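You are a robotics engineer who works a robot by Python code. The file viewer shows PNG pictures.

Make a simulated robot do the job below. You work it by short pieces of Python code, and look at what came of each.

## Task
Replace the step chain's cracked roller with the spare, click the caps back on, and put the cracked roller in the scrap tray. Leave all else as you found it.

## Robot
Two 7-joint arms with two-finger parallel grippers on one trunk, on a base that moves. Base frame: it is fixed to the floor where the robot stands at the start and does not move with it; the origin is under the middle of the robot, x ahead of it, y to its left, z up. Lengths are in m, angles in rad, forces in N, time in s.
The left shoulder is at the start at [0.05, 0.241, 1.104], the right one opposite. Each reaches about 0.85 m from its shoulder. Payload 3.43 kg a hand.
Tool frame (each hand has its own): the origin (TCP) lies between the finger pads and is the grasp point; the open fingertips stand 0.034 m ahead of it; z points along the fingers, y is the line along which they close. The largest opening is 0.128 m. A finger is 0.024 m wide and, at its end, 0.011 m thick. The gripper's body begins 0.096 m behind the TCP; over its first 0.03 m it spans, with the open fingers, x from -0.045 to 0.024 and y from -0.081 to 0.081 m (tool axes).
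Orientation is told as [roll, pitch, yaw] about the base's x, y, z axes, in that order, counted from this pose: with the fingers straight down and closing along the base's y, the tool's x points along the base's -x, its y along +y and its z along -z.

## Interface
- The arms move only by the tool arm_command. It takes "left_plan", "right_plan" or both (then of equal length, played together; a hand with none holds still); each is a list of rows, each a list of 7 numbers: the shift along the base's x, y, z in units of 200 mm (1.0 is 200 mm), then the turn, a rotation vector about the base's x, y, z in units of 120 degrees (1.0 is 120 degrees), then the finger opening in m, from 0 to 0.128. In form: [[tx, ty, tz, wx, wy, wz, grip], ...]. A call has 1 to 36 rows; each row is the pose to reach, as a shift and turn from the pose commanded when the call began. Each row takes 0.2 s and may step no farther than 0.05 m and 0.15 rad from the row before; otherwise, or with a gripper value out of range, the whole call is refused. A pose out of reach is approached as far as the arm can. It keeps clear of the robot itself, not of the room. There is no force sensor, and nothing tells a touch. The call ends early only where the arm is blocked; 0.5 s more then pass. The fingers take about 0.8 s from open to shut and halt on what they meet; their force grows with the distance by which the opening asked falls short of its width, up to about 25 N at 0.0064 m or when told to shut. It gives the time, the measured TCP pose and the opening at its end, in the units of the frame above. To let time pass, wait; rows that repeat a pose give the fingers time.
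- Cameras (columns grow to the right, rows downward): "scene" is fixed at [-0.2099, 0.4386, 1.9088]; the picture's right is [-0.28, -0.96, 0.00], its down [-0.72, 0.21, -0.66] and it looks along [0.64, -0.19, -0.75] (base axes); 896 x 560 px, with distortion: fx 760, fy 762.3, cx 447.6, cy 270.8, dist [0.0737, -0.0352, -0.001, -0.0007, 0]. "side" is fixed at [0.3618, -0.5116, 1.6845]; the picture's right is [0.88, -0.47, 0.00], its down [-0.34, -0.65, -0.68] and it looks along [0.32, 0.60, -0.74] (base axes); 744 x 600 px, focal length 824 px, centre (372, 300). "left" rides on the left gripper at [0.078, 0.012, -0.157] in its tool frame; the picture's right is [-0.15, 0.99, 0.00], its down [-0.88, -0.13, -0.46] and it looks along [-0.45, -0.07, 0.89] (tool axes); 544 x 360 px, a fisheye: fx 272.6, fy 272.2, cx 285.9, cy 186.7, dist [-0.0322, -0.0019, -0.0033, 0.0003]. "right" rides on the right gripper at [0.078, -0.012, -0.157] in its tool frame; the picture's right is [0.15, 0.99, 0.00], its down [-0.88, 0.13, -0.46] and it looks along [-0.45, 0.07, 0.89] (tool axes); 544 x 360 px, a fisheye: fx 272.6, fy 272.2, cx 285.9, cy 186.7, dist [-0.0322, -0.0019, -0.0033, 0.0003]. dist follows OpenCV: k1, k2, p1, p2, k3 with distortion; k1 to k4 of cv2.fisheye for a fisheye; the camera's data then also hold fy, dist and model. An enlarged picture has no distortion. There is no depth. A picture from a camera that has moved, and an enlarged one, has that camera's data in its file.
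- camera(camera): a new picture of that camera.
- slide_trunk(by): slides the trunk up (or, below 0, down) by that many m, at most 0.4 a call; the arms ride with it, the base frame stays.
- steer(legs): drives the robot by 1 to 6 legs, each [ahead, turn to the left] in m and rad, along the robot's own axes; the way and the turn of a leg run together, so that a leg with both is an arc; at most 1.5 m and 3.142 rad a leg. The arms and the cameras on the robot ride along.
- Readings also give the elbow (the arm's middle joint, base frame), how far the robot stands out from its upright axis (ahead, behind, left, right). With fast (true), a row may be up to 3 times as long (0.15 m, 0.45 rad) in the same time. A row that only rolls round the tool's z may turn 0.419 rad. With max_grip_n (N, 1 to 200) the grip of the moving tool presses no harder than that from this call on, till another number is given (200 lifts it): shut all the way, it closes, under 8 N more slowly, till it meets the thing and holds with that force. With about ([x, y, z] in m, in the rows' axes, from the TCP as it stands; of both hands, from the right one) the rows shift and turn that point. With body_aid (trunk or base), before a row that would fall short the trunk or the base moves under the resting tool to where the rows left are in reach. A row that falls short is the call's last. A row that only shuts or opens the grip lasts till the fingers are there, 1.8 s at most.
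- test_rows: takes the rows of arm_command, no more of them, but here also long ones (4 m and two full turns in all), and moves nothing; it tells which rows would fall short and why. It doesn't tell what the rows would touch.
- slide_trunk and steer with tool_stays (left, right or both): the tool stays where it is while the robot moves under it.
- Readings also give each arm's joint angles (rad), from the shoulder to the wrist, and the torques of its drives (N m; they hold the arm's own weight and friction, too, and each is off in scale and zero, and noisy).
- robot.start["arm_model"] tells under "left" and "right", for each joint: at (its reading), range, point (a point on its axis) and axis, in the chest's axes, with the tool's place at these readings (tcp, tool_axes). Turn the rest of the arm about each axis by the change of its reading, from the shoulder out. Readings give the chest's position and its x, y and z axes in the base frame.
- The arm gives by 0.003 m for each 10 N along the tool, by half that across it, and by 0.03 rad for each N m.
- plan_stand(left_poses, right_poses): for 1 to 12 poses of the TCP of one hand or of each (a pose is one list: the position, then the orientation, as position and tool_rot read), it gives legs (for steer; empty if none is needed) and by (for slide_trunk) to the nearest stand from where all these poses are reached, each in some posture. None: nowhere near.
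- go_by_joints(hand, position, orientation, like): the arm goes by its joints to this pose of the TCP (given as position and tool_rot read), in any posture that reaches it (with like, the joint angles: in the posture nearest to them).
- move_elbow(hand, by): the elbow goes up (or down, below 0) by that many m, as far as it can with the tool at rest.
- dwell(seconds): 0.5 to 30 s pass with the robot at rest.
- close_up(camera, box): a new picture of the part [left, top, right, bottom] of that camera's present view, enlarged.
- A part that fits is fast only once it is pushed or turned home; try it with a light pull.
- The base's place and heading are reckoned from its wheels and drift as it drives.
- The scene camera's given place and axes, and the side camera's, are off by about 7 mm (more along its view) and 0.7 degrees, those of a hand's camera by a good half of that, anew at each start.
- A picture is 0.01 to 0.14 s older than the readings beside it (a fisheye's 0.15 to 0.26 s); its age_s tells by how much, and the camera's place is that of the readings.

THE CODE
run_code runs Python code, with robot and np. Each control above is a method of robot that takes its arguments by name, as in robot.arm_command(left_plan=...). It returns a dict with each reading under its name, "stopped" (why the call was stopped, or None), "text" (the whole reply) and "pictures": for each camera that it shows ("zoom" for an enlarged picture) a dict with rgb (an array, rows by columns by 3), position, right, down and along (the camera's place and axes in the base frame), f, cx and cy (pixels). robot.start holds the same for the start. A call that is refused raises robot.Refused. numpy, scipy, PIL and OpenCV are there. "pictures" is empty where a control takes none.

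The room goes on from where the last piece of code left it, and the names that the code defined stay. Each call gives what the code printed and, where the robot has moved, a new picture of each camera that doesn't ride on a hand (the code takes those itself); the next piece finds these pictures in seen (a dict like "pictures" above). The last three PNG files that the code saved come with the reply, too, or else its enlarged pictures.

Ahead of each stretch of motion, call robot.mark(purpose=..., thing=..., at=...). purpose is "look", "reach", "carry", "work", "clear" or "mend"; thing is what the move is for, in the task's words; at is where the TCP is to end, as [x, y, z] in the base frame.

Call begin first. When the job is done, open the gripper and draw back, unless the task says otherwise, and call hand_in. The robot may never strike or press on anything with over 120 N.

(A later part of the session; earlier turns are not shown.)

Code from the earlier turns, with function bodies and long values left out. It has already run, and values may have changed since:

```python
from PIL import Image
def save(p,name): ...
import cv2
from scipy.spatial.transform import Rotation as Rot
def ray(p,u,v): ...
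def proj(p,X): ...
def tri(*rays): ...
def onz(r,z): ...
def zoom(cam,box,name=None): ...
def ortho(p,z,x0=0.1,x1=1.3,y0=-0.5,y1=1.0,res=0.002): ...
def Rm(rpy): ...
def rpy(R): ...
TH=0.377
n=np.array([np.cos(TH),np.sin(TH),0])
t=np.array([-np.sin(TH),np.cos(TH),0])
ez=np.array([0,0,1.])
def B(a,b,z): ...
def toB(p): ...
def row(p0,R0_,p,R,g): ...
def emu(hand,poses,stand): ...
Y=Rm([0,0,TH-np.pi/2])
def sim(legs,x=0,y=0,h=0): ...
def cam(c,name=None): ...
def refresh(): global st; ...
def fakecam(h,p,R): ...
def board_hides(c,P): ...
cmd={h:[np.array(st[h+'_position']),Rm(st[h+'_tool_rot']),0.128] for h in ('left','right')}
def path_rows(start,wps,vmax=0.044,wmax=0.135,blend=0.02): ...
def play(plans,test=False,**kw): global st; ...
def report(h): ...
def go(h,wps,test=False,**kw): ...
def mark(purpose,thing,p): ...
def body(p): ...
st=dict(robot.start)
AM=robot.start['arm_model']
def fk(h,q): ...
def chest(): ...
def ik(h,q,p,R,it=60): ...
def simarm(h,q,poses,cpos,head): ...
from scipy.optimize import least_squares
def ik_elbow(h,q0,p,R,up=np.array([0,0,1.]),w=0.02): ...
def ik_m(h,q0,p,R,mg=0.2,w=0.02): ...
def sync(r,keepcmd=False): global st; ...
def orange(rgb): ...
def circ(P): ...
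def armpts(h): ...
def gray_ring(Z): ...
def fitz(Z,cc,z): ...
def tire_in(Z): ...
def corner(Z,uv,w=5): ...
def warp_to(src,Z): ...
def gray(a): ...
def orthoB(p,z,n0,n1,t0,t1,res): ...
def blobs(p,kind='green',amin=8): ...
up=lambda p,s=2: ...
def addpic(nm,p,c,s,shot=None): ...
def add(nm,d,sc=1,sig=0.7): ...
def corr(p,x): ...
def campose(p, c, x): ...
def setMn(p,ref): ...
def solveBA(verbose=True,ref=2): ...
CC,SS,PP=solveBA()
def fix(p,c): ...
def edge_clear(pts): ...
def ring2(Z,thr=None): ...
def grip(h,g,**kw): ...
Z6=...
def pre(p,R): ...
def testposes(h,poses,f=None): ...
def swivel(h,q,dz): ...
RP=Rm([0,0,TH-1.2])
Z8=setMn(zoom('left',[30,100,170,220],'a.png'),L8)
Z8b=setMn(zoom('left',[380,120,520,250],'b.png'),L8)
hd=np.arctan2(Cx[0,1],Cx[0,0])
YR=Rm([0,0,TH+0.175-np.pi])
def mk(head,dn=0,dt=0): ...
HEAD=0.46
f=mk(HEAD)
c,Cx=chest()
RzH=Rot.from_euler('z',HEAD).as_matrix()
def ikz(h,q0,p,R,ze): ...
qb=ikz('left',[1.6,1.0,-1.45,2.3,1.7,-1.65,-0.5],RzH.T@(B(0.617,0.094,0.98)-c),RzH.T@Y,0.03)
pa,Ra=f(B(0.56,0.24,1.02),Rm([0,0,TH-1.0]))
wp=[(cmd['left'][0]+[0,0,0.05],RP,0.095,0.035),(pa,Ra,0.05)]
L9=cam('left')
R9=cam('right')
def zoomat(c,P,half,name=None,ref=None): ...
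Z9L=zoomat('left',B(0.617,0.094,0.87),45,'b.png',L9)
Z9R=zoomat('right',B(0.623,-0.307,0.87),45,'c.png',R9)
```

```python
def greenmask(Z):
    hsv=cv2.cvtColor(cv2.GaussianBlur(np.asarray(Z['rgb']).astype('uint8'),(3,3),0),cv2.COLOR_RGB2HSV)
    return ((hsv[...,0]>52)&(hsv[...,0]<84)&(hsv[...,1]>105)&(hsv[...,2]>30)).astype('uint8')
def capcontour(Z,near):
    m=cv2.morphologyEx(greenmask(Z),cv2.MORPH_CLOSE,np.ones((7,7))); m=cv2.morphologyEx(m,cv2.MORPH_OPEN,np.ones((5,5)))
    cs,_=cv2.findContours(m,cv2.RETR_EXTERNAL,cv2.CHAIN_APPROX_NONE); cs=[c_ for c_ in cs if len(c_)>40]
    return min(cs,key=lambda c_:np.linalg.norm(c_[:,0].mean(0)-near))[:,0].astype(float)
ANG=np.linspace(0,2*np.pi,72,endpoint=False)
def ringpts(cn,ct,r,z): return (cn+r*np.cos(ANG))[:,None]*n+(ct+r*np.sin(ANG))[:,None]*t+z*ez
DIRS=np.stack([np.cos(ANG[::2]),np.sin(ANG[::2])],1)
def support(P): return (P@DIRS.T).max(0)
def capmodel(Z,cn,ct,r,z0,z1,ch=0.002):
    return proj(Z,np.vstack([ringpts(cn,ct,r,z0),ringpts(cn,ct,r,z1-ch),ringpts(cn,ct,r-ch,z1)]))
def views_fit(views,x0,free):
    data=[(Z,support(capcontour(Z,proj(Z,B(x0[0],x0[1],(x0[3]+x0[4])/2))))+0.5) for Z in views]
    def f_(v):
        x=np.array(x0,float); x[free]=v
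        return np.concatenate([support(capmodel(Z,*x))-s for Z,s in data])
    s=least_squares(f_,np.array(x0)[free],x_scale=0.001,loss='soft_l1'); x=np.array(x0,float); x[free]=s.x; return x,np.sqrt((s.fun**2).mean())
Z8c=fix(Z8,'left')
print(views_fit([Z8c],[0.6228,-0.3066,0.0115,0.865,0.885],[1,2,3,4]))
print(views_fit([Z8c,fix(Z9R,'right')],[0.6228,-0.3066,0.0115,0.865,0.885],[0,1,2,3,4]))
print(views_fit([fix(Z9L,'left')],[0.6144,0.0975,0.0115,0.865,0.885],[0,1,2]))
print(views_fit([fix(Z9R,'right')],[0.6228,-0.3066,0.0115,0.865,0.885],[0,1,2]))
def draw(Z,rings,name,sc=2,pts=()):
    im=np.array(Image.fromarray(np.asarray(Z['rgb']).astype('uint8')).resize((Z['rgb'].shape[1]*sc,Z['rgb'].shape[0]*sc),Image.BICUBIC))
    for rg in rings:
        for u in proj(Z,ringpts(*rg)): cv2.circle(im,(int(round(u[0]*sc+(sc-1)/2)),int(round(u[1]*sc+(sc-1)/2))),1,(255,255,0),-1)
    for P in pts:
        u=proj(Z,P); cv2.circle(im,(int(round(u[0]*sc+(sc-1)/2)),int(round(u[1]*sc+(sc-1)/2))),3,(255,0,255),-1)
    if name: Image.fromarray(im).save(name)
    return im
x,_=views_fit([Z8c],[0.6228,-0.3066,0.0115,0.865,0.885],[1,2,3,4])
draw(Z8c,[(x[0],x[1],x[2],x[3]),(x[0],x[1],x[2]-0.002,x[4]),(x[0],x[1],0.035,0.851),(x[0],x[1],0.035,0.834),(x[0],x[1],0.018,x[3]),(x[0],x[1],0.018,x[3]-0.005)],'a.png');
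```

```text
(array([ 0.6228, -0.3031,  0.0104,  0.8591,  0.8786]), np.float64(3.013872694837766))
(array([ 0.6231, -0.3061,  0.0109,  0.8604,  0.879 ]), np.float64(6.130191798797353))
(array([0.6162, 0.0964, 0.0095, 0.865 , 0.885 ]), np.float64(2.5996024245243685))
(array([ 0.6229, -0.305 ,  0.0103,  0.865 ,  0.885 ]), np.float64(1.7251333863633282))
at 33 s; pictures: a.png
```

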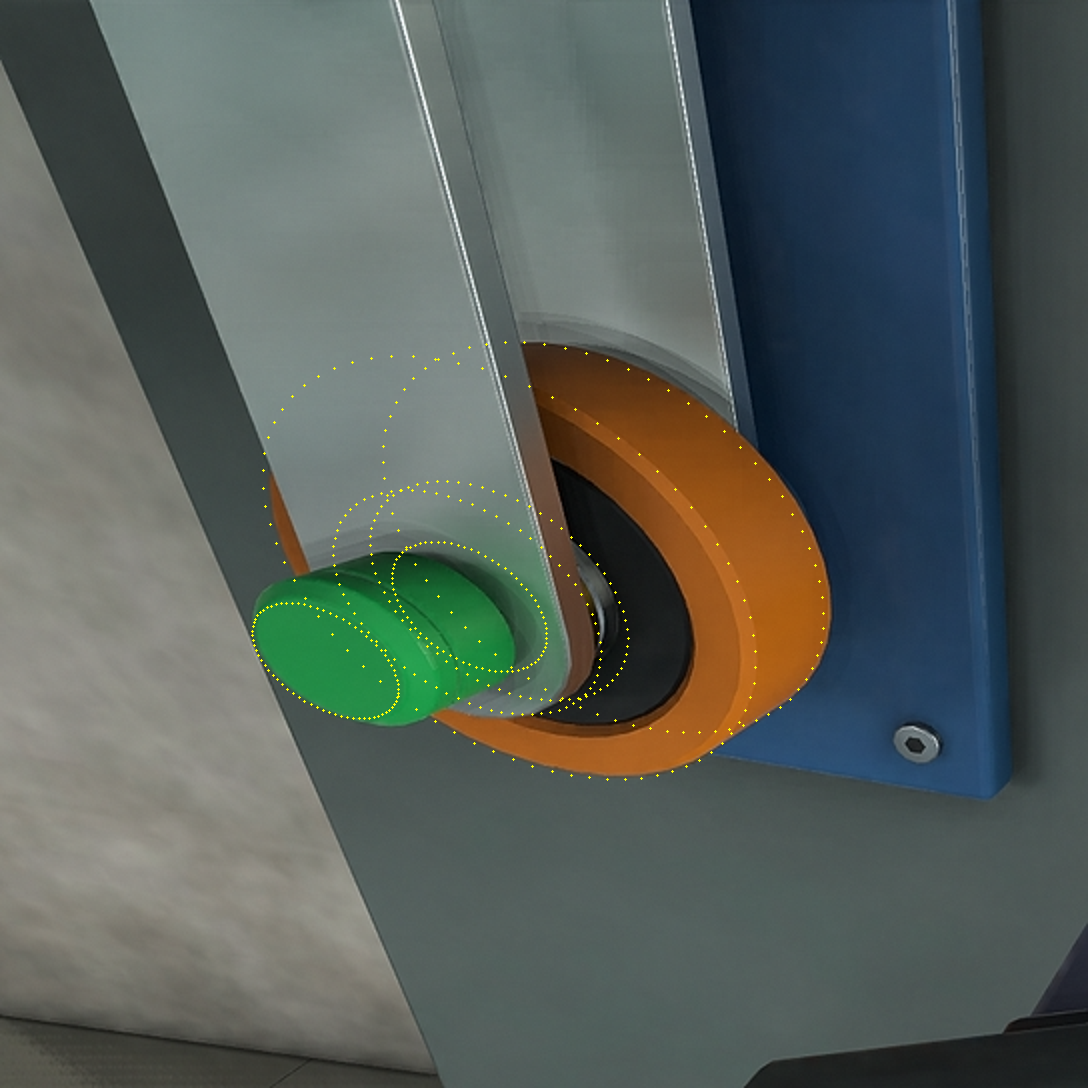

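```python
TC=TH+0.018; YC=Rm([0,0,TC-np.pi/2])
c,Cx=chest()
pt1=B(0.6148,0.0972,0.975)
qb=ikz('left',[1.6,1.0,-1.45,2.3,1.7,-1.65,-0.5],Cx@(pt1-c),Cx@YC,0.03); qa=np.array(st['left_joint angles'])
print(qb,[np.round(toB(fk('left',qa+s*(qb-qa))[0]@Cx+c),3).tolist() for s in np.linspace(0,1,6)])
mark('reach','cap',pt1)
r=robot.go_by_joints(hand='left',position=[float(v) for v in pt1],orientation=[0,0,float(TC-np.pi/2)],like=[float(v) for v in qb])
sync(r,keepcmd=True); cmd['left']=[pt1,YC,0.05]; print(r['text']); report('left')
L10=cam('left','a.png'); Z10=zoomat('left',B(0.615,0.097,0.87),50,'b.png',L10)
```

```text
[ 1.7356  0.9716 -1.6421  2.2924  1.6835 -1.5582 -0.2891] [[0.572, 0.228, 1.021], [0.573, 0.223, 1.002], [0.583, 0.187, 0.985], [0.595, 0.139, 0.977], [0.604, 0.102, 0.974], [0.615, 0.097, 0.975]]
time_s: 36.5
left_position: [0.5349, 0.3165, 0.9743]
left_tool_rot: [0.0, -0.002, -1.178]
left_finger_gap: 0.0498
left_joint angles: [1.679, 0.976, -1.578, 2.292, 1.67, -1.59, -0.29]
left_joint torques: [8.37, -1.43, 5.0, -1.45, 0.03, -0.17, 0.06]
left_elbow: [0.3326, 0.537, 1.2041]
right_position: [0.6894, -0.0522, 0.9912]
right_tool_rot: [0.002, -0.003, -1.156]
right_finger_gap: 0.0504
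right_joint angles: [1.627, 0.977, -1.447, 2.339, -1.431, 1.672, -0.183]
right_joint torques: [9.66, -0.08, 5.88, -1.46, -0.01, -0.02, 0.08]
right_elbow: [0.7369, -0.3469, 1.1937]
trunk travel left (down, up): [-0.353, 0.048]
robot x, y, heading: [0.3102, -0.007, 0.432]
stands out: [0.4, 0.28, 0.545, 0.548]
chest position: [0.3164, -0.0047, 1.1825]
chest axes: [[0.9088, 0.4172, 0.0], [-0.4172, 0.9088, 0.0001], [0.0001, -0.0001, 1.0]]
left at(B) [0.6138 0.0974 0.9743] err mm [-1.   0.2 -0.7] rot err [-0.002 -0.    -0.002] gap 0.0498 q [1.679, 0.976, -1.578, 2.292, 1.67, -1.59, -0.29]
at 36 s; pictures: scene, side, a.png, b.png
```

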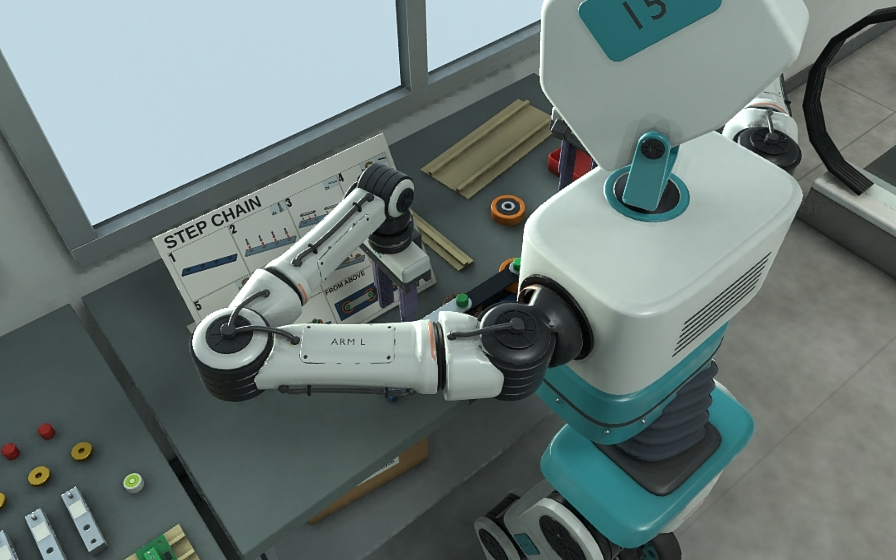

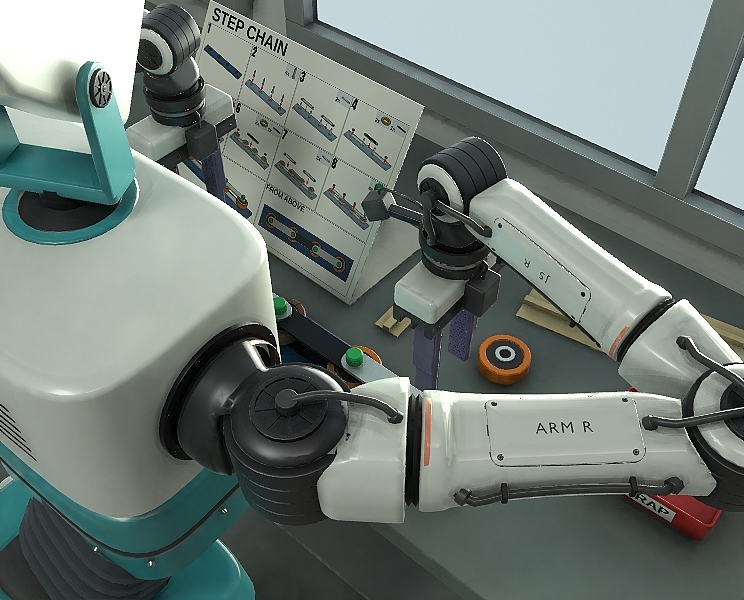

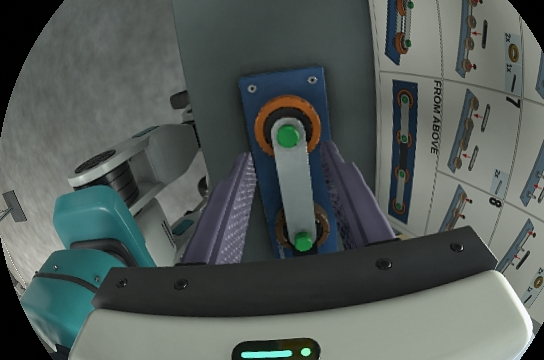

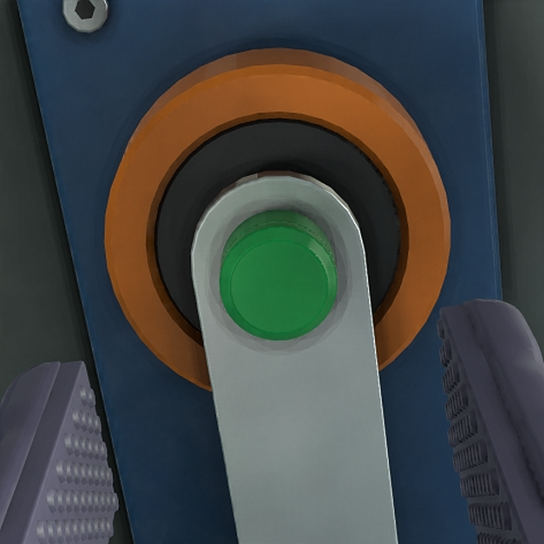

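```python
R10=cam('right')
def tipimg(h,ref,name):
    Z=setMn(zoom(h,[228,115,348,195]),ref); pt=np.array(st[h+'_position']);Rt=Rm(st[h+'_tool_rot']); g=st[h+'_finger_gap']/2
    pts=[pt+Rt@np.array([x,s*g,z]) for s in (-1,1) for x,z in ((0.012,0.034),(-0.012,0.034),(0.012,0.02),(0.012,0.005))]
    draw(fix(Z,h),[],name,2,pts); print(h,np.round(proj(fix(Z,h),np.array(pts))*2+.5).tolist()); return Z,pt,Rt,g
TL=tipimg('left',L10,'a.png'); TR=tipimg('right',R10,'b.png')
```

```text
left [[208.0, 549.0], [264.0, 797.0], [187.0, 611.0], [162.0, 688.0], [789.0, 465.0], [816.0, 722.0], [807.0, 523.0], [829.0, 594.0]]
right [[250.0, 501.0], [222.0, 750.0], [231.0, 558.0], [208.0, 627.0], [821.0, 589.0], [765.0, 829.0], [839.0, 650.0], [861.0, 725.0]]
at 36 s; pictures: a.png, b.png
```

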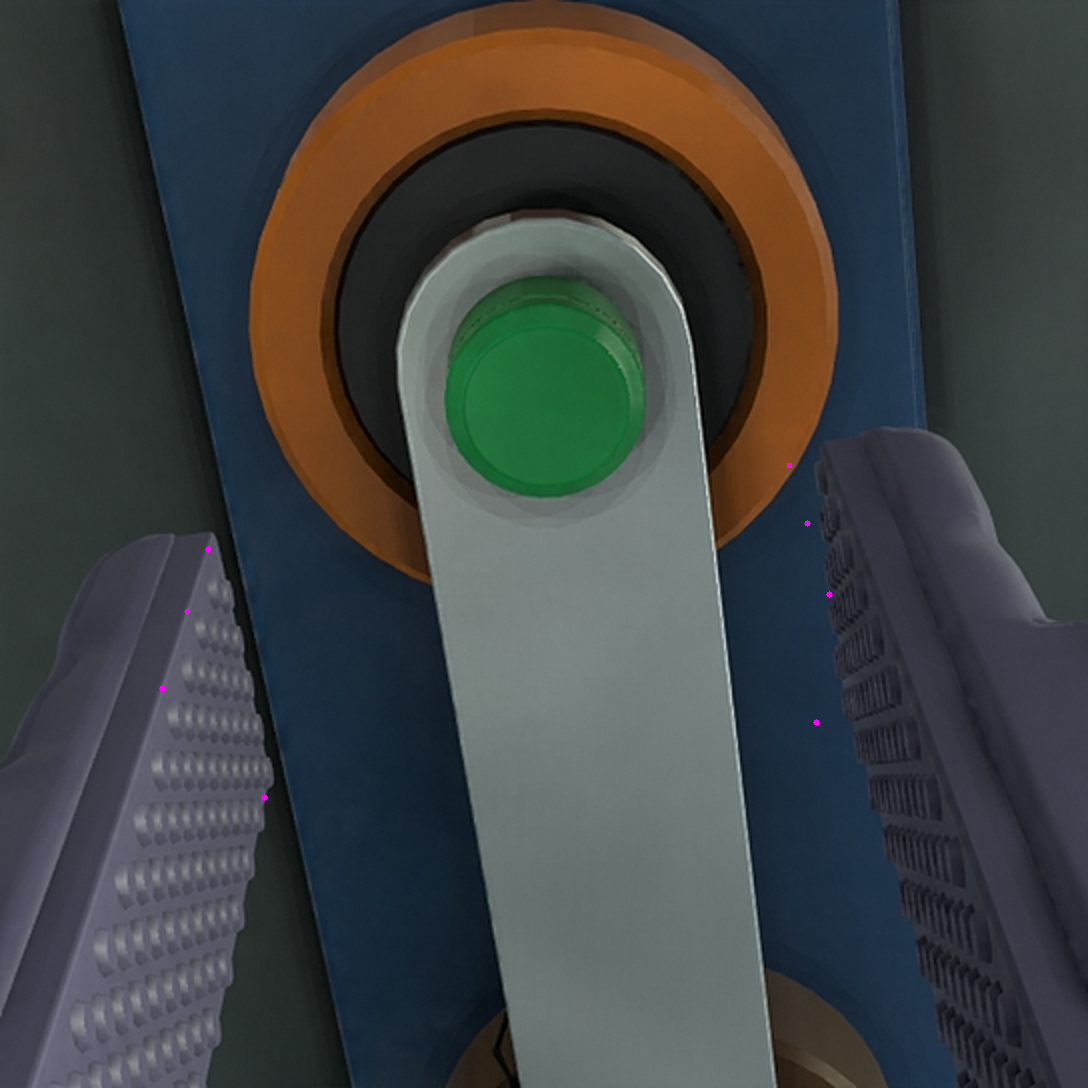

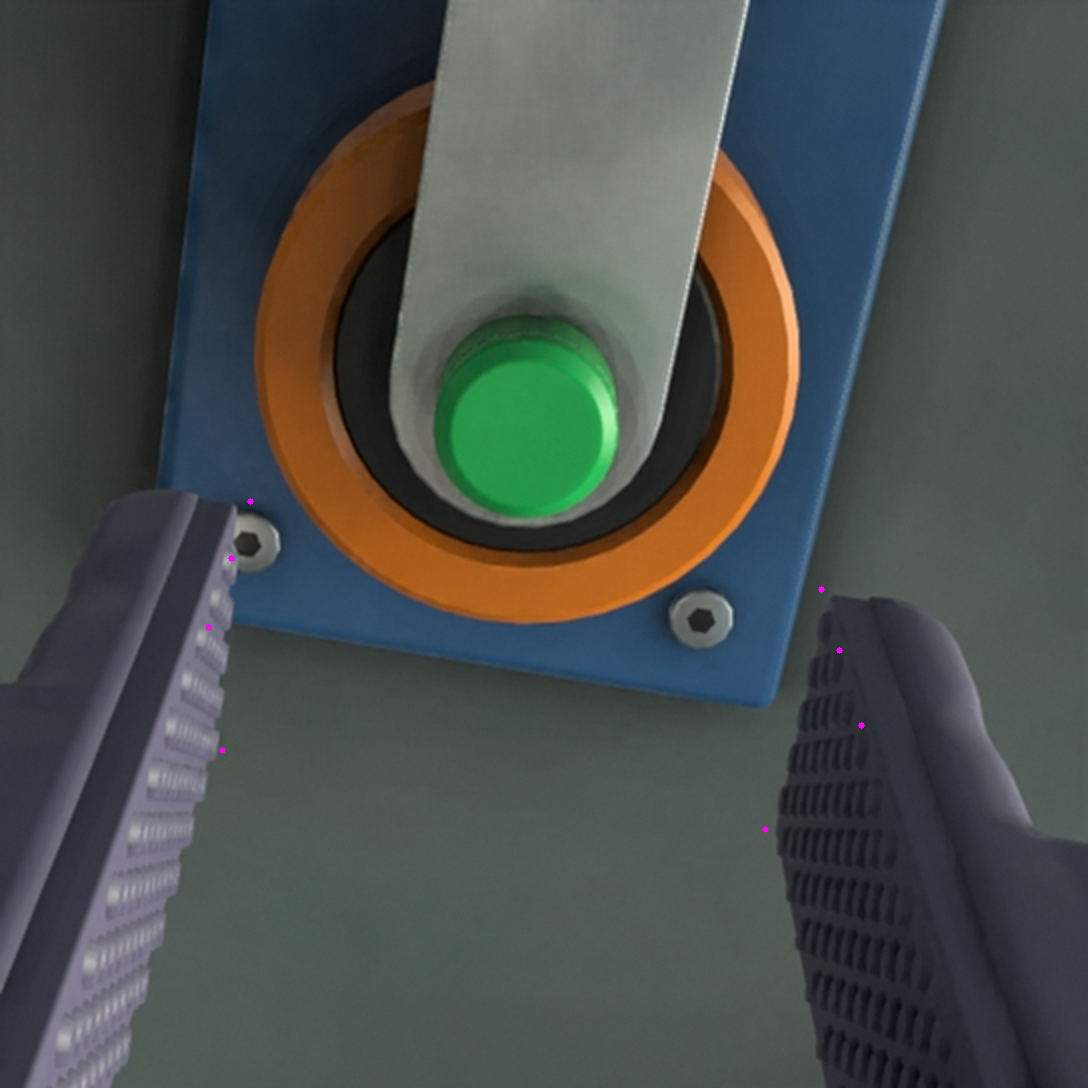

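```python
for nm,p,c_,s,sh in [('L9',L9,'left',3,None),('Z9L',Z9L,'left',3,'L9'),('R9',R9,'right',3,None),('TR',TR[0],'right',3,'R9'),('TL',TL[0],'left',3,'L10'),('L10',L10,'left',3,None),('Z8',Z8,'left',2,'L8'),('Z8b',Z8b,'left',2,'L8')]: addpic(nm,p,c_,s,sh)
ZsL=setMn(zoom('left',[240,65,325,100],'a.png'),L10); addpic('ZsL',ZsL,'left',3,'L10')
add('TR',dict(sRF=(250,542),sRB=(702,619)),2,1.5); add('Z9L',dict(sLB=(466,26)),1,1.5)
add('L9',dict(sLF=(534,342),bBL=(838,162)),2,0.6); add('L9',dict(c1=(277.1,225.5)),1,.4)
add('R9',dict(nNR=(778,68),nNL=(784,18),nFR=(1006,162),fBR=(999,69),wNL=(904,264),wFL=(1017,281)),2); add('R9',dict(c3=(309.1,15.8),c4=(284.9,139.6)),1,.4)
add('Z8',dict(sRB=(458,372)),1,1.2); add('Z8b',dict(wNL=(52,167),wFL=(458,187)),1,1.5)
def darkcenter(Z,P,rad=14):
    u=proj(Z,P); g=gray(Z['rgb']).astype(float); best=u
    m=(g>np.percentile(g[max(0,int(u[1])-40):int(u[1])+40,max(0,int(u[0])-40):int(u[0])+40],85)*0.5+np.median(g)*0.5).astype('uint8')
    cs,_=cv2.findContours(m,cv2.RETR_EXTERNAL,cv2.CHAIN_APPROX_NONE); cs=[c_ for c_ in cs if 60<len(c_)<200]
    e=[cv2.fitEllipse(c_)[0] for c_ in cs]; return min(e,key=lambda q:np.linalg.norm(np.array(q)-u))
d={k:darkcenter(ZsL,PP[k]+B(-0.002,0.003,0)) for k in ('sLF','sLB')}; print(d); add('ZsL',d,1,1.5)
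bl=blobs(L10,amin=100); print(bl)
for k,P in (('c1',B(0.615,0.097,0.872)),('c2',B(0.617,-0.037,0.872))):
    u=proj(L10,P); add('L10',{k:min(bl,key=lambda b:np.linalg.norm(b[0]-u))[0]},1,.4)
FIX=[]
for nm,(Z,pt,Rt,g),pk in (('TL',TL,[(-1,(213,532)),(1,(822,442))]),('TR',TR,[(-1,(236,505)),(1,(833,598))])):
    for s_,uv in pk: FIX.append((nm,pt+Rt@np.array([0.012,s_*(g+0.0011),0.034]),(uv[0]-.5)/2,(uv[1]-.5)/2,1.5))
CC,SS,PP=solveBA(ref=3)
```

```text
{'sLF': (85.3263931274414, 318.2068786621094), 'sLB': (459.7240295410156, 260.365478515625)}
[(array([287.0836, 136.154 ]), np.int32(383)), (array([302.5247, 241.7909]), np.int32(263))]
scene [ 0.0001  0.0008 -0.0001 -0.0044 -0.0064  0.0106] [0.0031 0.0027 0.0024 0.0019 0.0025 0.0036]
side [ 0.0006  0.0032 -0.0071 -0.0051 -0.0033 -0.0027] [0.0031 0.0033 0.0031 0.0028 0.0027 0.0036]
left [-0.0019  0.0001  0.0005 -0.0089  0.0024  0.0065] [0.0005 0.0005 0.001  0.0024 0.002  0.0019]
right [ 0.0006 -0.0028 -0.0039  0.0022  0.0015 -0.01  ] [0.0005 0.0005 0.001  0.0023 0.0022 0.0018]
{1: array([0.0014, 0.002 , 0.0104]), 2: array([0.0006, 0.0039, 0.0012]), 3: array([-0.0001,  0.0034,  0.0058])}
bBL [0.7302 0.3574 0.8078] [0.0019 0.0017 0.0023]
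bBR [ 0.7268 -0.0619  0.8025] [0.0014 0.0015 0.0013]
bTL [0.8827 0.3542 1.0669] [0.0021 0.002  0.0018]
bTR [ 0.876  -0.0661  1.0632] [0.0015 0.0021 0.0011]
c1 [0.6148 0.0961 0.8745] [0.0012 0.0012 0.0011]
c2 [ 0.6168 -0.0375  0.8746] [0.0013 0.0013 0.0011]
c3 [ 0.619  -0.1706  0.8738] [0.0015 0.0013 0.0011]
c4 [ 0.621  -0.3044  0.8734] [0.0018 0.0015 0.0012]
fBL [0.9221 0.3619 0.7842] [0.0032 0.0048 0.0123]
fBR [ 0.9181 -0.0644  0.8026] [0.0015 0.0019 0.0013]
nFL [ 0.9441 -0.0968  0.8079] [0.0018 0.003  0.0036]
nFR [ 0.9449 -0.1392  0.8039] [0.0016 0.0021 0.0014]
nNL [ 0.7247 -0.1142  0.8014] [0.0015 0.0015 0.0014]
nNR [ 0.727  -0.1521  0.8016] [0.0015 0.0015 0.0014]
sLB [0.6505 0.1421 0.814 ] [0.0013 0.0013 0.0015]
sLF [0.5802 0.1413 0.8134] [0.0013 0.0012 0.0013]
sRB [ 0.6578 -0.3487  0.8109] [0.0019 0.0017 0.0014]
sRF [ 0.5876 -0.3499  0.8108] [0.0019 0.0015 0.0015]
sp [1.0306 0.1912 0.824 ] [0.002  0.0022 0.0025]
wFL [ 1.0074 -0.2307  0.8012] [0.0018 0.0023 0.0014]
wFR [ 1.0701 -0.5697  0.7949] [0.0299 0.0132 0.0249]
wNL [ 0.8691 -0.255   0.8006] [0.0017 0.002  0.0014]
wNR [ 0.9297 -0.591   0.7963] [0.0063 0.0043 0.0052]
rms 0.6111887366395644
[(('D0', 'bTR'), [-0.5, 3.9])]
at 36 s; pictures: a.png
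```

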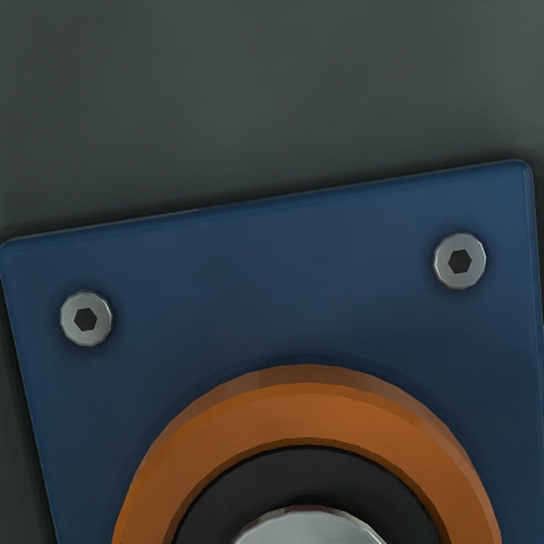

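```python
def greenmask(Z,smin=128):
    hsv=cv2.cvtColor(cv2.GaussianBlur(np.asarray(Z['rgb']).astype('uint8'),(3,3),0),cv2.COLOR_RGB2HSV)
    return ((hsv[...,0]>52)&(hsv[...,0]<84)&(hsv[...,1]>smin)&(hsv[...,2]>30)).astype('uint8')
Z10b=zoomat('left',B(0.617,-0.0375,0.872),30,None,L10); Z10c=zoomat('right',B(0.619,-0.171,0.872),30,None,R10)
print('c1',views_fit([fix(Z9L,'left'),fix(TL[0],'left')],[0.6148,0.0961,0.0105,0.865,0.881],[0,1,2,3,4]))
print('c4 side',views_fit([fix(Z8,'left')],[0.6228,-0.3066,0.0105,0.865,0.881],[1,2,3,4]))
for nm,Z,x0 in (('c1',fix(TL[0],'left'),[0.6148,0.0961]),('c2',fix(Z10b,'left'),[0.6168,-0.0375]),('c3',fix(Z10c,'right'),[0.619,-0.1706]),('c4',fix(TR[0],'right'),[0.621,-0.3044])):
    print(nm,views_fit([Z],x0+[0.0105,0.865,0.881],[0,1,2,3]))
def hubcontour(Z):
    hsv=cv2.cvtColor(cv2.GaussianBlur(np.asarray(Z['rgb']).astype('uint8'),(3,3),0),cv2.COLOR_RGB2HSV)
    m=((hsv[...,0]>4)&(hsv[...,0]<22)&(hsv[...,1]>130)).astype('uint8'); m=cv2.morphologyEx(m,cv2.MORPH_OPEN,np.ones((3,3)))
    cs,_=cv2.findContours(m,cv2.RETR_LIST,cv2.CHAIN_APPROX_NONE); return np.vstack([c_[:,0] for c_ in cs if len(c_)>100])
def ringfit(Z,z,c0,r0,tol=0.0015):
    P=np.array([toB(onz(ray(Z,*u),z)) for u in hubcontour(Z)[::3]])
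    for tl in (0.004,0.002,tol*0.5,tol*0.3):
        k=np.abs(np.linalg.norm(P[:,:2]-c0,axis=1)-r0)<tl; c0,r0=circ(P[k])
    return c0,r0,k.sum()
print('spare',ringfit(fix(Z6,'left'),0.8205,[1.031,0.187],0.024), 'gap/2',0.0691/2)
for z in (0.848,0.851,0.854): print(z,ringfit(fix(TL[0],'left'),z,[0.6148,0.0961],0.024),ringfit(fix(TR[0],'right'),z,[0.621,-0.3044],0.024))
```

```text
Traceback (most recent call last):
  File "code56", line 5, in <module>
    Z10b=zoomat('left',B(0.617,-0.0375,0.872),30,None,L10); Z10c=zoomat('right',B(0.619,-0.171,0.872),30,None,R10)
                                                                 ~~~~~~^^^^^^^^^^^^^^^^^^^^^^^^^^^^^^^^^^^^^^^^^^^
  File "code51", line 7, in zoomat
    ref=ref or cam(c); u=proj(ref,P); Z=setMn(zoom(c,[u[0]-half,u[1]-half,u[0]+half,u[1]+half],name),ref); return Z
                                              ~~~~^^^^^^^^^^^^^^^^^^^^^^^^^^^^^^^^^^^^^^^^^^^^^^^^^^
  File "code5", line 41, in zoom
    p=robot.close_up(camera=cam,box=[int(round(b)) for b in box])['pictures']['zoom']
      ~~~~~~~~~~~~~~^^^^^^^^^^^^^^^^^^^^^^^^^^^^^^^^^^^^^^^^^^^^^
Refused: -19 is not a number from 0 to 360
at 36 s; pictures: 160_zoom.png
```

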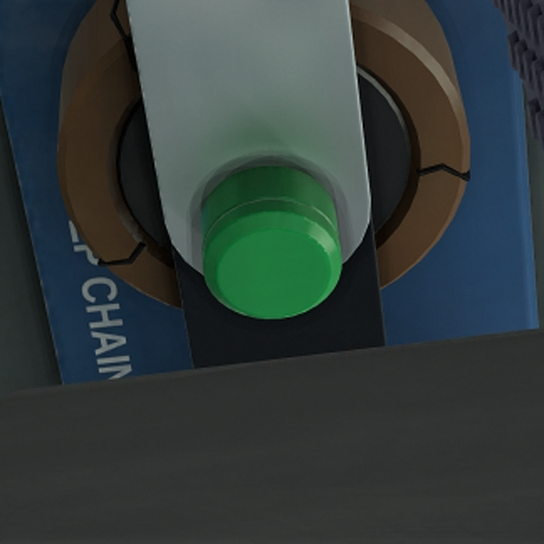

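```python
def zoomat(c,P,half,name=None,ref=None):
    ref=ref or cam(c); u=proj(ref,P); H,W_=ref['rgb'].shape[:2]
    return setMn(zoom(c,[max(0,u[0]-half),max(0,u[1]-half),min(W_,u[0]+half),min(H,u[1]+half)],name),ref)
Z10c=zoomat('right',B(0.619,-0.171,0.872),30,'a.png',R10)
print('c1',views_fit([fix(Z9L,'left'),fix(TL[0],'left')],[0.6148,0.0961,0.0105,0.865,0.881],[0,1,2,3,4]))
print('c4 side',views_fit([fix(Z8,'left')],[0.6228,-0.3066,0.0105,0.865,0.881],[1,2,3,4]))
for nm,Z,x0 in (('c1',fix(TL[0],'left'),[0.6148,0.0961]),('c2',fix(Z10b,'left'),[0.6168,-0.0375]),('c3',fix(Z10c,'right'),[0.619,-0.1706]),('c4',fix(TR[0],'right'),[0.621,-0.3044])):
    print(nm,views_fit([Z],x0+[0.0105,0.865,0.881],[0,1,2,3]))
def hubcontour(Z):
    hsv=cv2.cvtColor(cv2.GaussianBlur(np.asarray(Z['rgb']).astype('uint8'),(3,3),0),cv2.COLOR_RGB2HSV)
    m=((hsv[...,0]>4)&(hsv[...,0]<22)&(hsv[...,1]>130)).astype('uint8'); m=cv2.morphologyEx(m,cv2.MORPH_OPEN,np.ones((3,3)))
    cs,_=cv2.findContours(m,cv2.RETR_LIST,cv2.CHAIN_APPROX_NONE); return np.vstack([c_[:,0] for c_ in cs if len(c_)>100])
def ringfit(Z,z,c0,r0,tol=0.0015):
    P=np.array([toB(onz(ray(Z,*u),z)) for u in hubcontour(Z)[::3]])
    for tl in (0.004,0.002,tol*0.5,tol*0.3):
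        k=np.abs(np.linalg.norm(P[:,:2]-c0,axis=1)-r0)<tl; c0,r0=circ(P[k])
    return c0,round(r0,5),k.sum()
print('spare',ringfit(fix(Z6,'left'),0.8205,[1.031,0.187],0.024), 'gap/2',0.0691/2)
for z in (0.848,0.851,0.854): print(z,ringfit(fix(TL[0],'left'),z,[0.6148,0.0961],0.024),ringfit(fix(TR[0],'right'),z,[0.621,-0.3044],0.024))
```

```text
c1 (array([0.615 , 0.0984, 0.0104, 0.8737, 0.8878]), np.float64(3.145964312275749))
c4 side (array([ 0.6228, -0.3037,  0.0106,  0.8656,  0.8797]), np.float64(0.9428614422161044))
c1 (array([0.6155, 0.097 , 0.0108, 0.8674, 0.881 ]), np.float64(1.4511254255308847))
c2 (array([ 0.6166, -0.0365,  0.0109,  0.8672,  0.881 ]), np.float64(0.962827778191738))
c3 (array([ 0.6204, -0.1707,  0.011 ,  0.8764,  0.881 ]), np.float64(2.5596505389384836))
c4 (array([ 0.623 , -0.3041,  0.0108,  0.8709,  0.881 ]), np.float64(1.5601964053155521))
spare (array([1.0333, 0.1873]), np.float64(0.02494), np.int64(176)) gap/2 0.03455
0.848 (array([0.6158, 0.0959]), np.float64(0.02535), np.int64(147)) (array([ 0.6234, -0.3052]), np.float64(0.02524), np.int64(123))
0.851 (array([0.6159, 0.0967]), np.float64(0.02508), np.int64(147)) (array([ 0.6232, -0.3044]), np.float64(0.02499), np.int64(123))
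0.854 (array([0.6159, 0.0975]), np.float64(0.02482), np.int64(148)) (array([ 0.623 , -0.3035]), np.float64(0.02474), np.int64(123))
at 36 s; pictures: a.png
```

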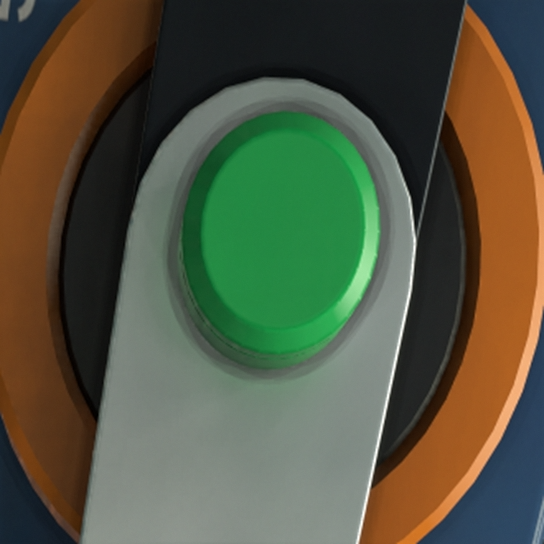

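```python
PIN={1:np.array([0.6157,0.097]),2:np.array([0.6178,-0.0366]),3:np.array([0.6205,-0.1704]),4:np.array([0.623,-0.304])}
def P_(k,z): return B(PIN[k][0],PIN[k][1],z)
ZCAP=0.902
def stretch(rows,N):
    # resample a row list to N rows (N>=len) so that two hands end together
    return rows if len(rows)>=N else rows+[rows[-1]]*(N-len(rows))
plan={'left':path_rows(cmd['left'],[(P_(2,0.95)+0.02*t,YC,0.042),(P_(2,0.93),YC,0.042,0.03),(P_(2,ZCAP),YC,0.042,0.016)]),
      'right':path_rows(cmd['right'],[(P_(4,0.93),YC,0.042,0.016),(P_(4,ZCAP),YC,0.042,0.016)])}
print([len(v) for v in plan.values()],play(plan,test=True))
mark('reach','caps',P_(4,ZCAP)); play(plan)
def capview(h,P,name=None):
    ref=cam(h); return fix(zoomat(h,P,42,name,ref),h)
ZL=capview('left',P_(2,0.874),'a.png'); ZR=capview('right',P_(4,0.874),'b.png')
for h,Z,k in (('left',ZL,2),('right',ZR,4)):
    x,e=views_fit([Z],list(PIN[k])+[0.0108,0.866,0.881],[0,1,2,3]); print(h,x,e,'cap-TCP mm',(x[:2]-toB(st[h+'_position'])[:2])*1000)
```

```text
[7, 7] every row is in reach
left at(B) [ 0.6197 -0.0355  0.9024] err mm [1.9 1.1 0.4] rot err [-0.     0.002 -0.003] gap 0.0421 q [1.541, 0.478, -1.691, 2.122, 1.48, -1.471, 0.042]
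right at(B) [ 0.6227 -0.3037  0.9028] err mm [-0.3  0.3  0.8] rot err [-0.003  0.001 -0.   ] gap 0.0415 q [1.426, 0.983, -1.583, 2.334, -1.723, 1.534, -0.182]
left [ 0.6166 -0.0383  0.0108  0.8664  0.881 ] 3.5597523832085454 cap-TCP mm [-3.1226 -2.7444]
right [ 0.6227 -0.3056  0.0104  0.8651  0.881 ] 2.8514124505186103 cap-TCP mm [-0.0085 -1.9181]
at 38 s; pictures: scene, side, a.png, b.png
```

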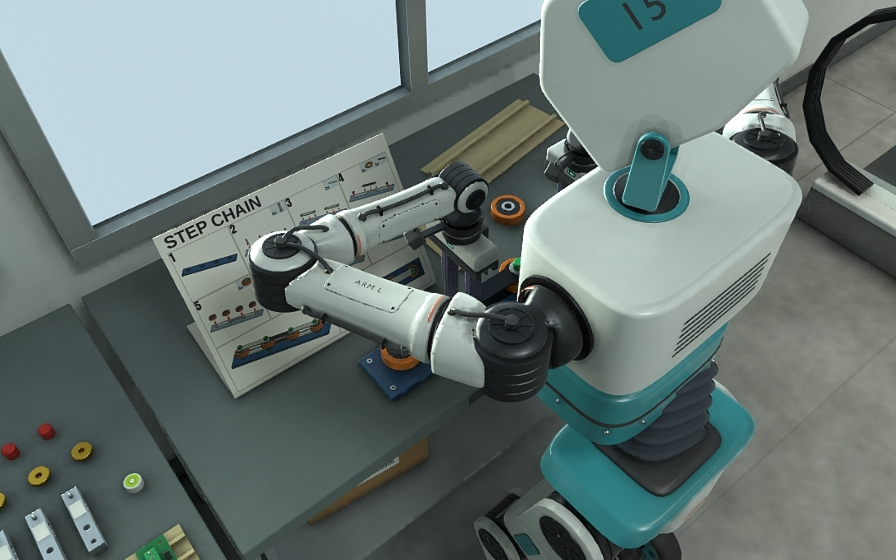

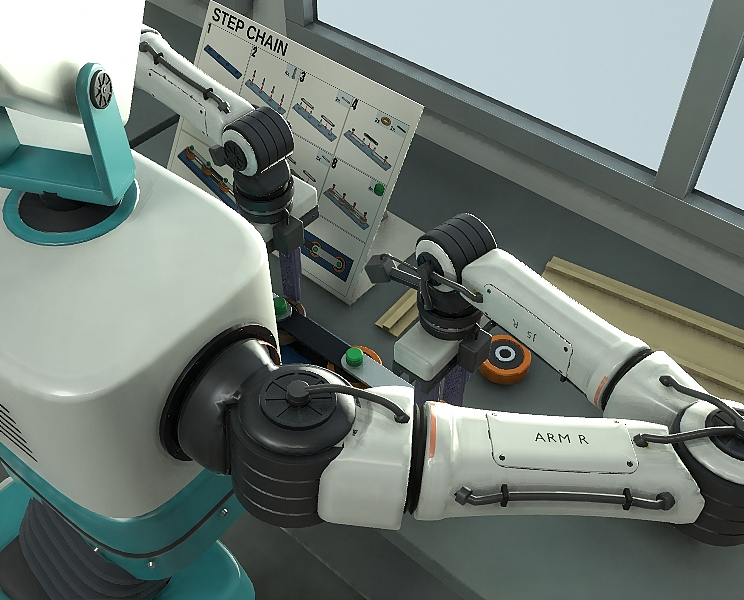

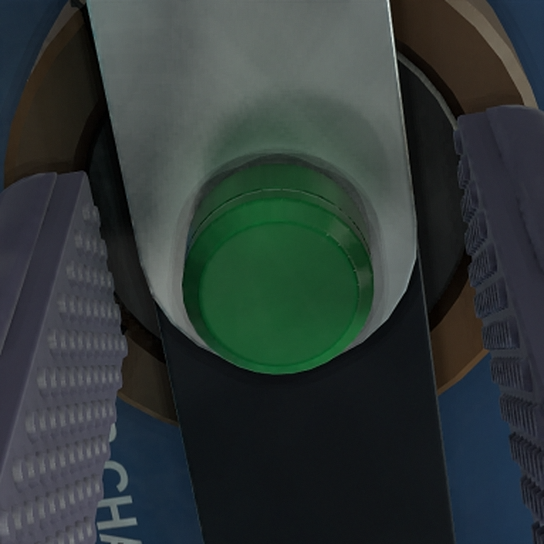

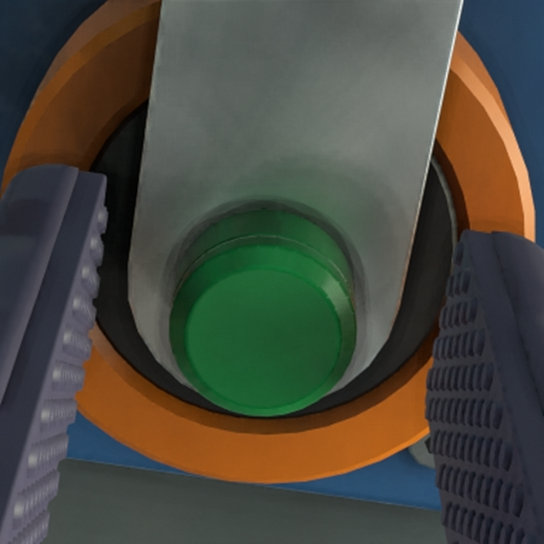

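```python
from scipy.ndimage import map_coordinates, gaussian_filter
def greenness(Z):
    a=np.asarray(Z['rgb']).astype(float); return gaussian_filter((a[...,1]-0.5*(a[...,0]+a[...,2]))/(a.sum(2)+20),1.2)
def edgefit(Z,model,x0,free,img,rng=(12,6,4),sign=-1):
    """model(x)-> (N,2) closed outline in pixels, ordered; finds strongest outward fall of img"""
    x=np.array(x0,float)
    for R_ in rng:
        P=model(x); T_=np.roll(P,-1,0)-np.roll(P,1,0); N_=np.c_[T_[:,1],-T_[:,0]]; N_/=np.linalg.norm(N_,axis=1)[:,None]+1e-9
        N_*=np.sign(((P-P.mean(0))*N_).sum(1))[:,None]
        s=np.arange(-R_,R_+.01,0.25); Q=P[:,None]+s[None,:,None]*N_[:,None]
        v=map_coordinates(img,[Q[...,1],Q[...,0]],order=1,mode='nearest'); g=np.gradient(v,axis=1); g=sign*g if sign else np.abs(g)
        k=g.argmax(1); w=g.max(1); w=np.clip(w/np.percentile(w,70),0,1); E=P+s[k][:,None]*N_
        def f_(v_):
            y=x.copy(); y[free]=v_; return w*((model(y)-E)*N_).sum(1)
        sol=least_squares(f_,x[free],x_scale=0.001,loss='cauchy',f_scale=1.0); x[free]=sol.x
    return x,float(np.median(np.abs(sol.fun)))
def hull_outline(P):
    D=np.stack([np.cos(ANG),np.sin(ANG)],1); d=P@D.T; w=np.exp((d-d.max(0))*3); return (w.T@P)/w.sum(0)[:,None]
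def capfit(Z,x0,free=(0,1,2,3)):
    return edgefit(Z,lambda x:hull_outline(capmodel(Z,*x)),x0,list(free),greenness(Z))
ims=[]
for h,Z,k in (('left',ZL,2),('right',ZR,4)):
    x,e=capfit(Z,list(PIN[k])+[0.0108,0.866,0.881]); print(h,x,e,'cap-TCP mm',(x[:2]-toB(st[h+'_position'])[:2])*1000)
    ims.append(draw(Z,[(x[0],x[1],x[2],x[3]),(x[0],x[1],x[2],x[4]-.002),(x[0],x[1],x[2]-.002,x[4])],None,1))
Image.fromarray(np.hstack(ims)).save('a.png')
for nm,Z,k in (('c1',fix(TL[0],'left'),1),('c2',fix(Z10b,'left'),2),('c3',fix(Z10c,'right'),3),('c4',fix(TR[0],'right'),4),('c1',fix(Z9L,'left'),1)):
    print(nm,capfit(Z,list(PIN[k])+[0.0108,0.866,0.881]))
```

```text
left [ 0.6166 -0.038   0.011   0.8668  0.881 ] 0.2752868804925642 cap-TCP mm [-3.1032 -2.4594]
right [ 0.6227 -0.3052  0.0108  0.8665  0.881 ] 0.2722106281470916 cap-TCP mm [-0.0508 -1.5276]
c1 (array([0.6156, 0.0972, 0.011 , 0.8678, 0.881 ]), 0.040330257083309756)
c2 (array([ 0.6167, -0.0363,  0.0111,  0.8675,  0.881 ]), 0.30474617475567617)
c3 (array([ 0.6204, -0.1707,  0.011 ,  0.879 ,  0.881 ]), 0.23287682788440406)
c4 (array([ 0.6229, -0.3038,  0.0111,  0.879 ,  0.881 ]), 0.18395797029729036)
c1 (array([0.616 , 0.0936, 0.0111, 0.868 , 0.881 ]), 0.08886109915819368)
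at 38 s; pictures: a.png
```

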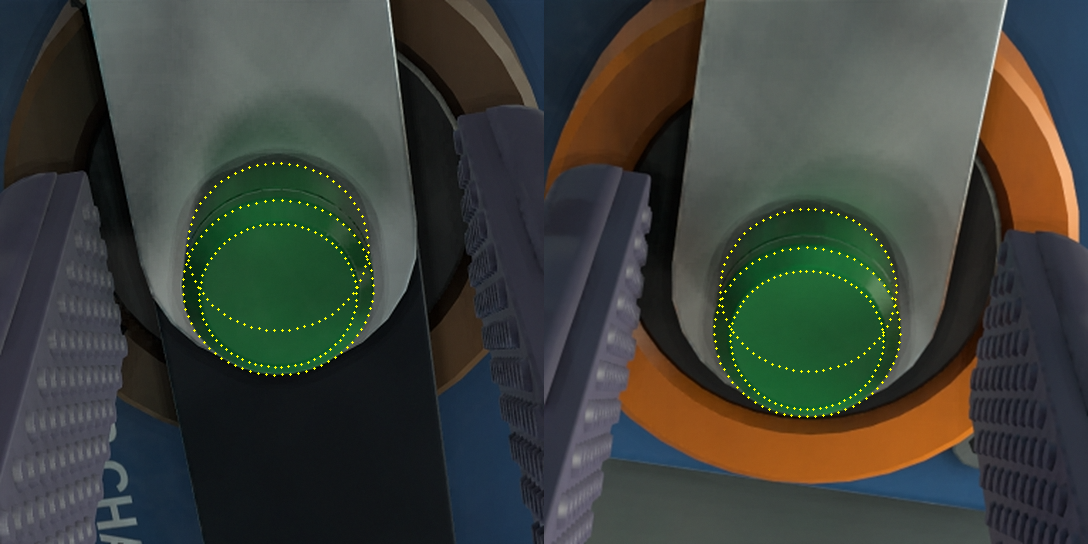

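```python
pl=cmd['left'][0]+B(-0.003,-0.002,0); pr=cmd['right'][0]+B(0,-0.001,0)
mark('reach','caps',pr)
play({'left':[(pl,YC,0.042),(pl,YC,0.0)],'right':[(pr,YC,0.042),(pr,YC,0.0)]},max_grip_n=25)
GR={}
def rec(key,h):
    GR[key]=dict(cmd=cmd[h][0].copy(),R=cmd[h][1].copy(),meas=np.array(st[h+'_position']),rot=Rm(st[h+'_tool_rot']),gap=st[h+'_finger_gap'],tq=np.array(st[h+'_joint torques']))
rec('cap2','left'); rec('cap4','right')
ZL=capview('left',P_(2,0.874),'a.png'); ZR=capview('right',P_(4,0.874),'b.png'); GR['cap2']['Z']=ZL; GR['cap4']['Z']=ZR
for h,Z,k in (('left',ZL,2),('right',ZR,4)):
    x,e=capfit(Z,list(PIN[k])+[0.0109,0.867,0.881],(0,1)); print(h,x,e,'cap-TCP mm',(x[:2]-toB(st[h+'_position'])[:2])*1000,st[h+'_joint torques'])
```

```text
left at(B) [ 0.6166 -0.0384  0.9022] err mm [1.8 0.2 0.2] rot err [-0.001 -0.002 -0.003] gap 0.0211 q [1.539, 0.471, -1.691, 2.129, 1.475, -1.473, 0.056]
right at(B) [ 0.6227 -0.3041  0.9024] err mm [-0.3  0.9  0.4] rot err [-0.002  0.003 -0.   ] gap 0.0208 q [1.424, 0.99, -1.581, 2.335, -1.721, 1.532, -0.185]
left [ 0.6158 -0.038   0.0109  0.867   0.881 ] 0.4826945452886644 cap-TCP mm [-0.7299  0.3397] [9.85, -1.14, 4.54, 0.2, 0.79, -0.04, 0.01]
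right [ 0.6234 -0.304   0.0109  0.867   0.881 ] 0.6732203070788622 cap-TCP mm [0.7479 0.095 ] [9.45, 0.31, 5.7, 0.28, -0.42, 0.18, 0.14]
at 40 s; pictures: scene, side, a.png, b.png
```

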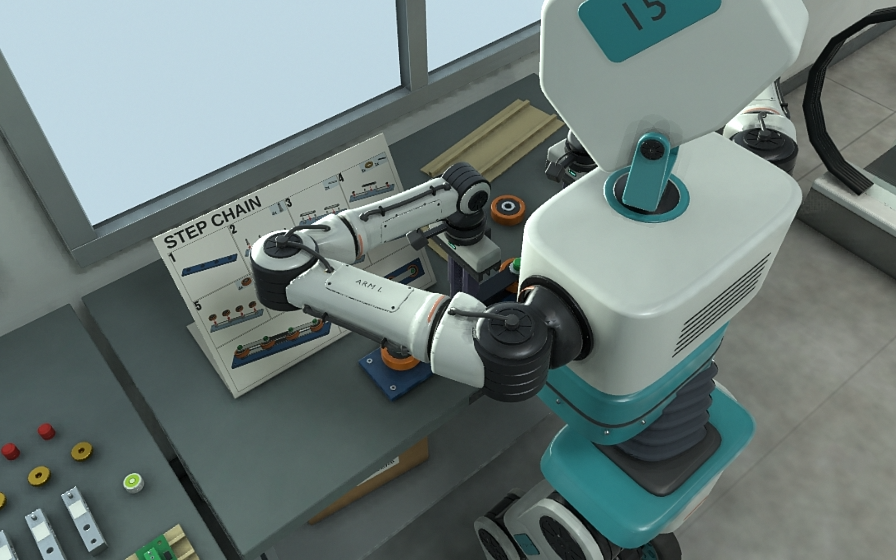

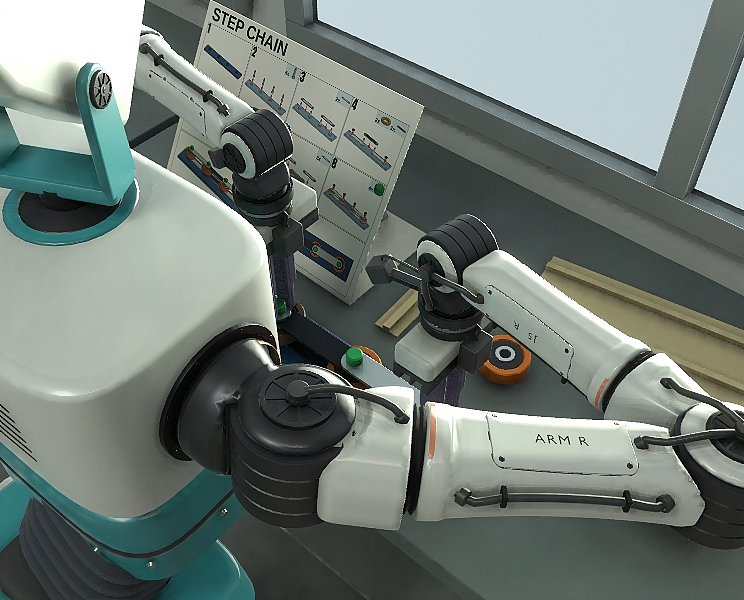

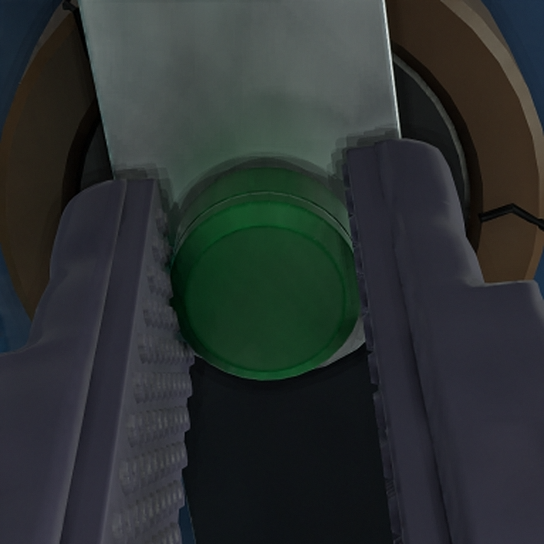

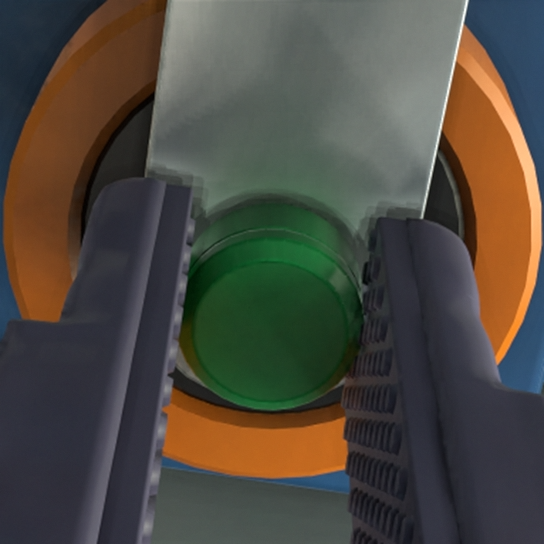

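```python
p=cmd['right'][0]+[0,0,0.02]
mark('work','cap',p)
go('right',[(p,YC,0.0,0.004)]); print(st['right_joint torques'])
R11=cam('right','a.png'); Z11=fix(zoomat('right',P_(4,0.874),50,'b.png',R11),'right')
```

```text
right at(B) [ 0.6233 -0.3056  0.9228] err mm [ 0.3 -0.6  0.8] rot err [-0.003 -0.001 -0.   ] gap 0.0208 q [1.463, 0.99, -1.545, 2.344, -1.66, 1.569, -0.182]
[9.73, -0.45, 5.93, -0.08, 0.0, 0.01, 0.08]
at 41 s; pictures: scene, side, a.png, b.png
```

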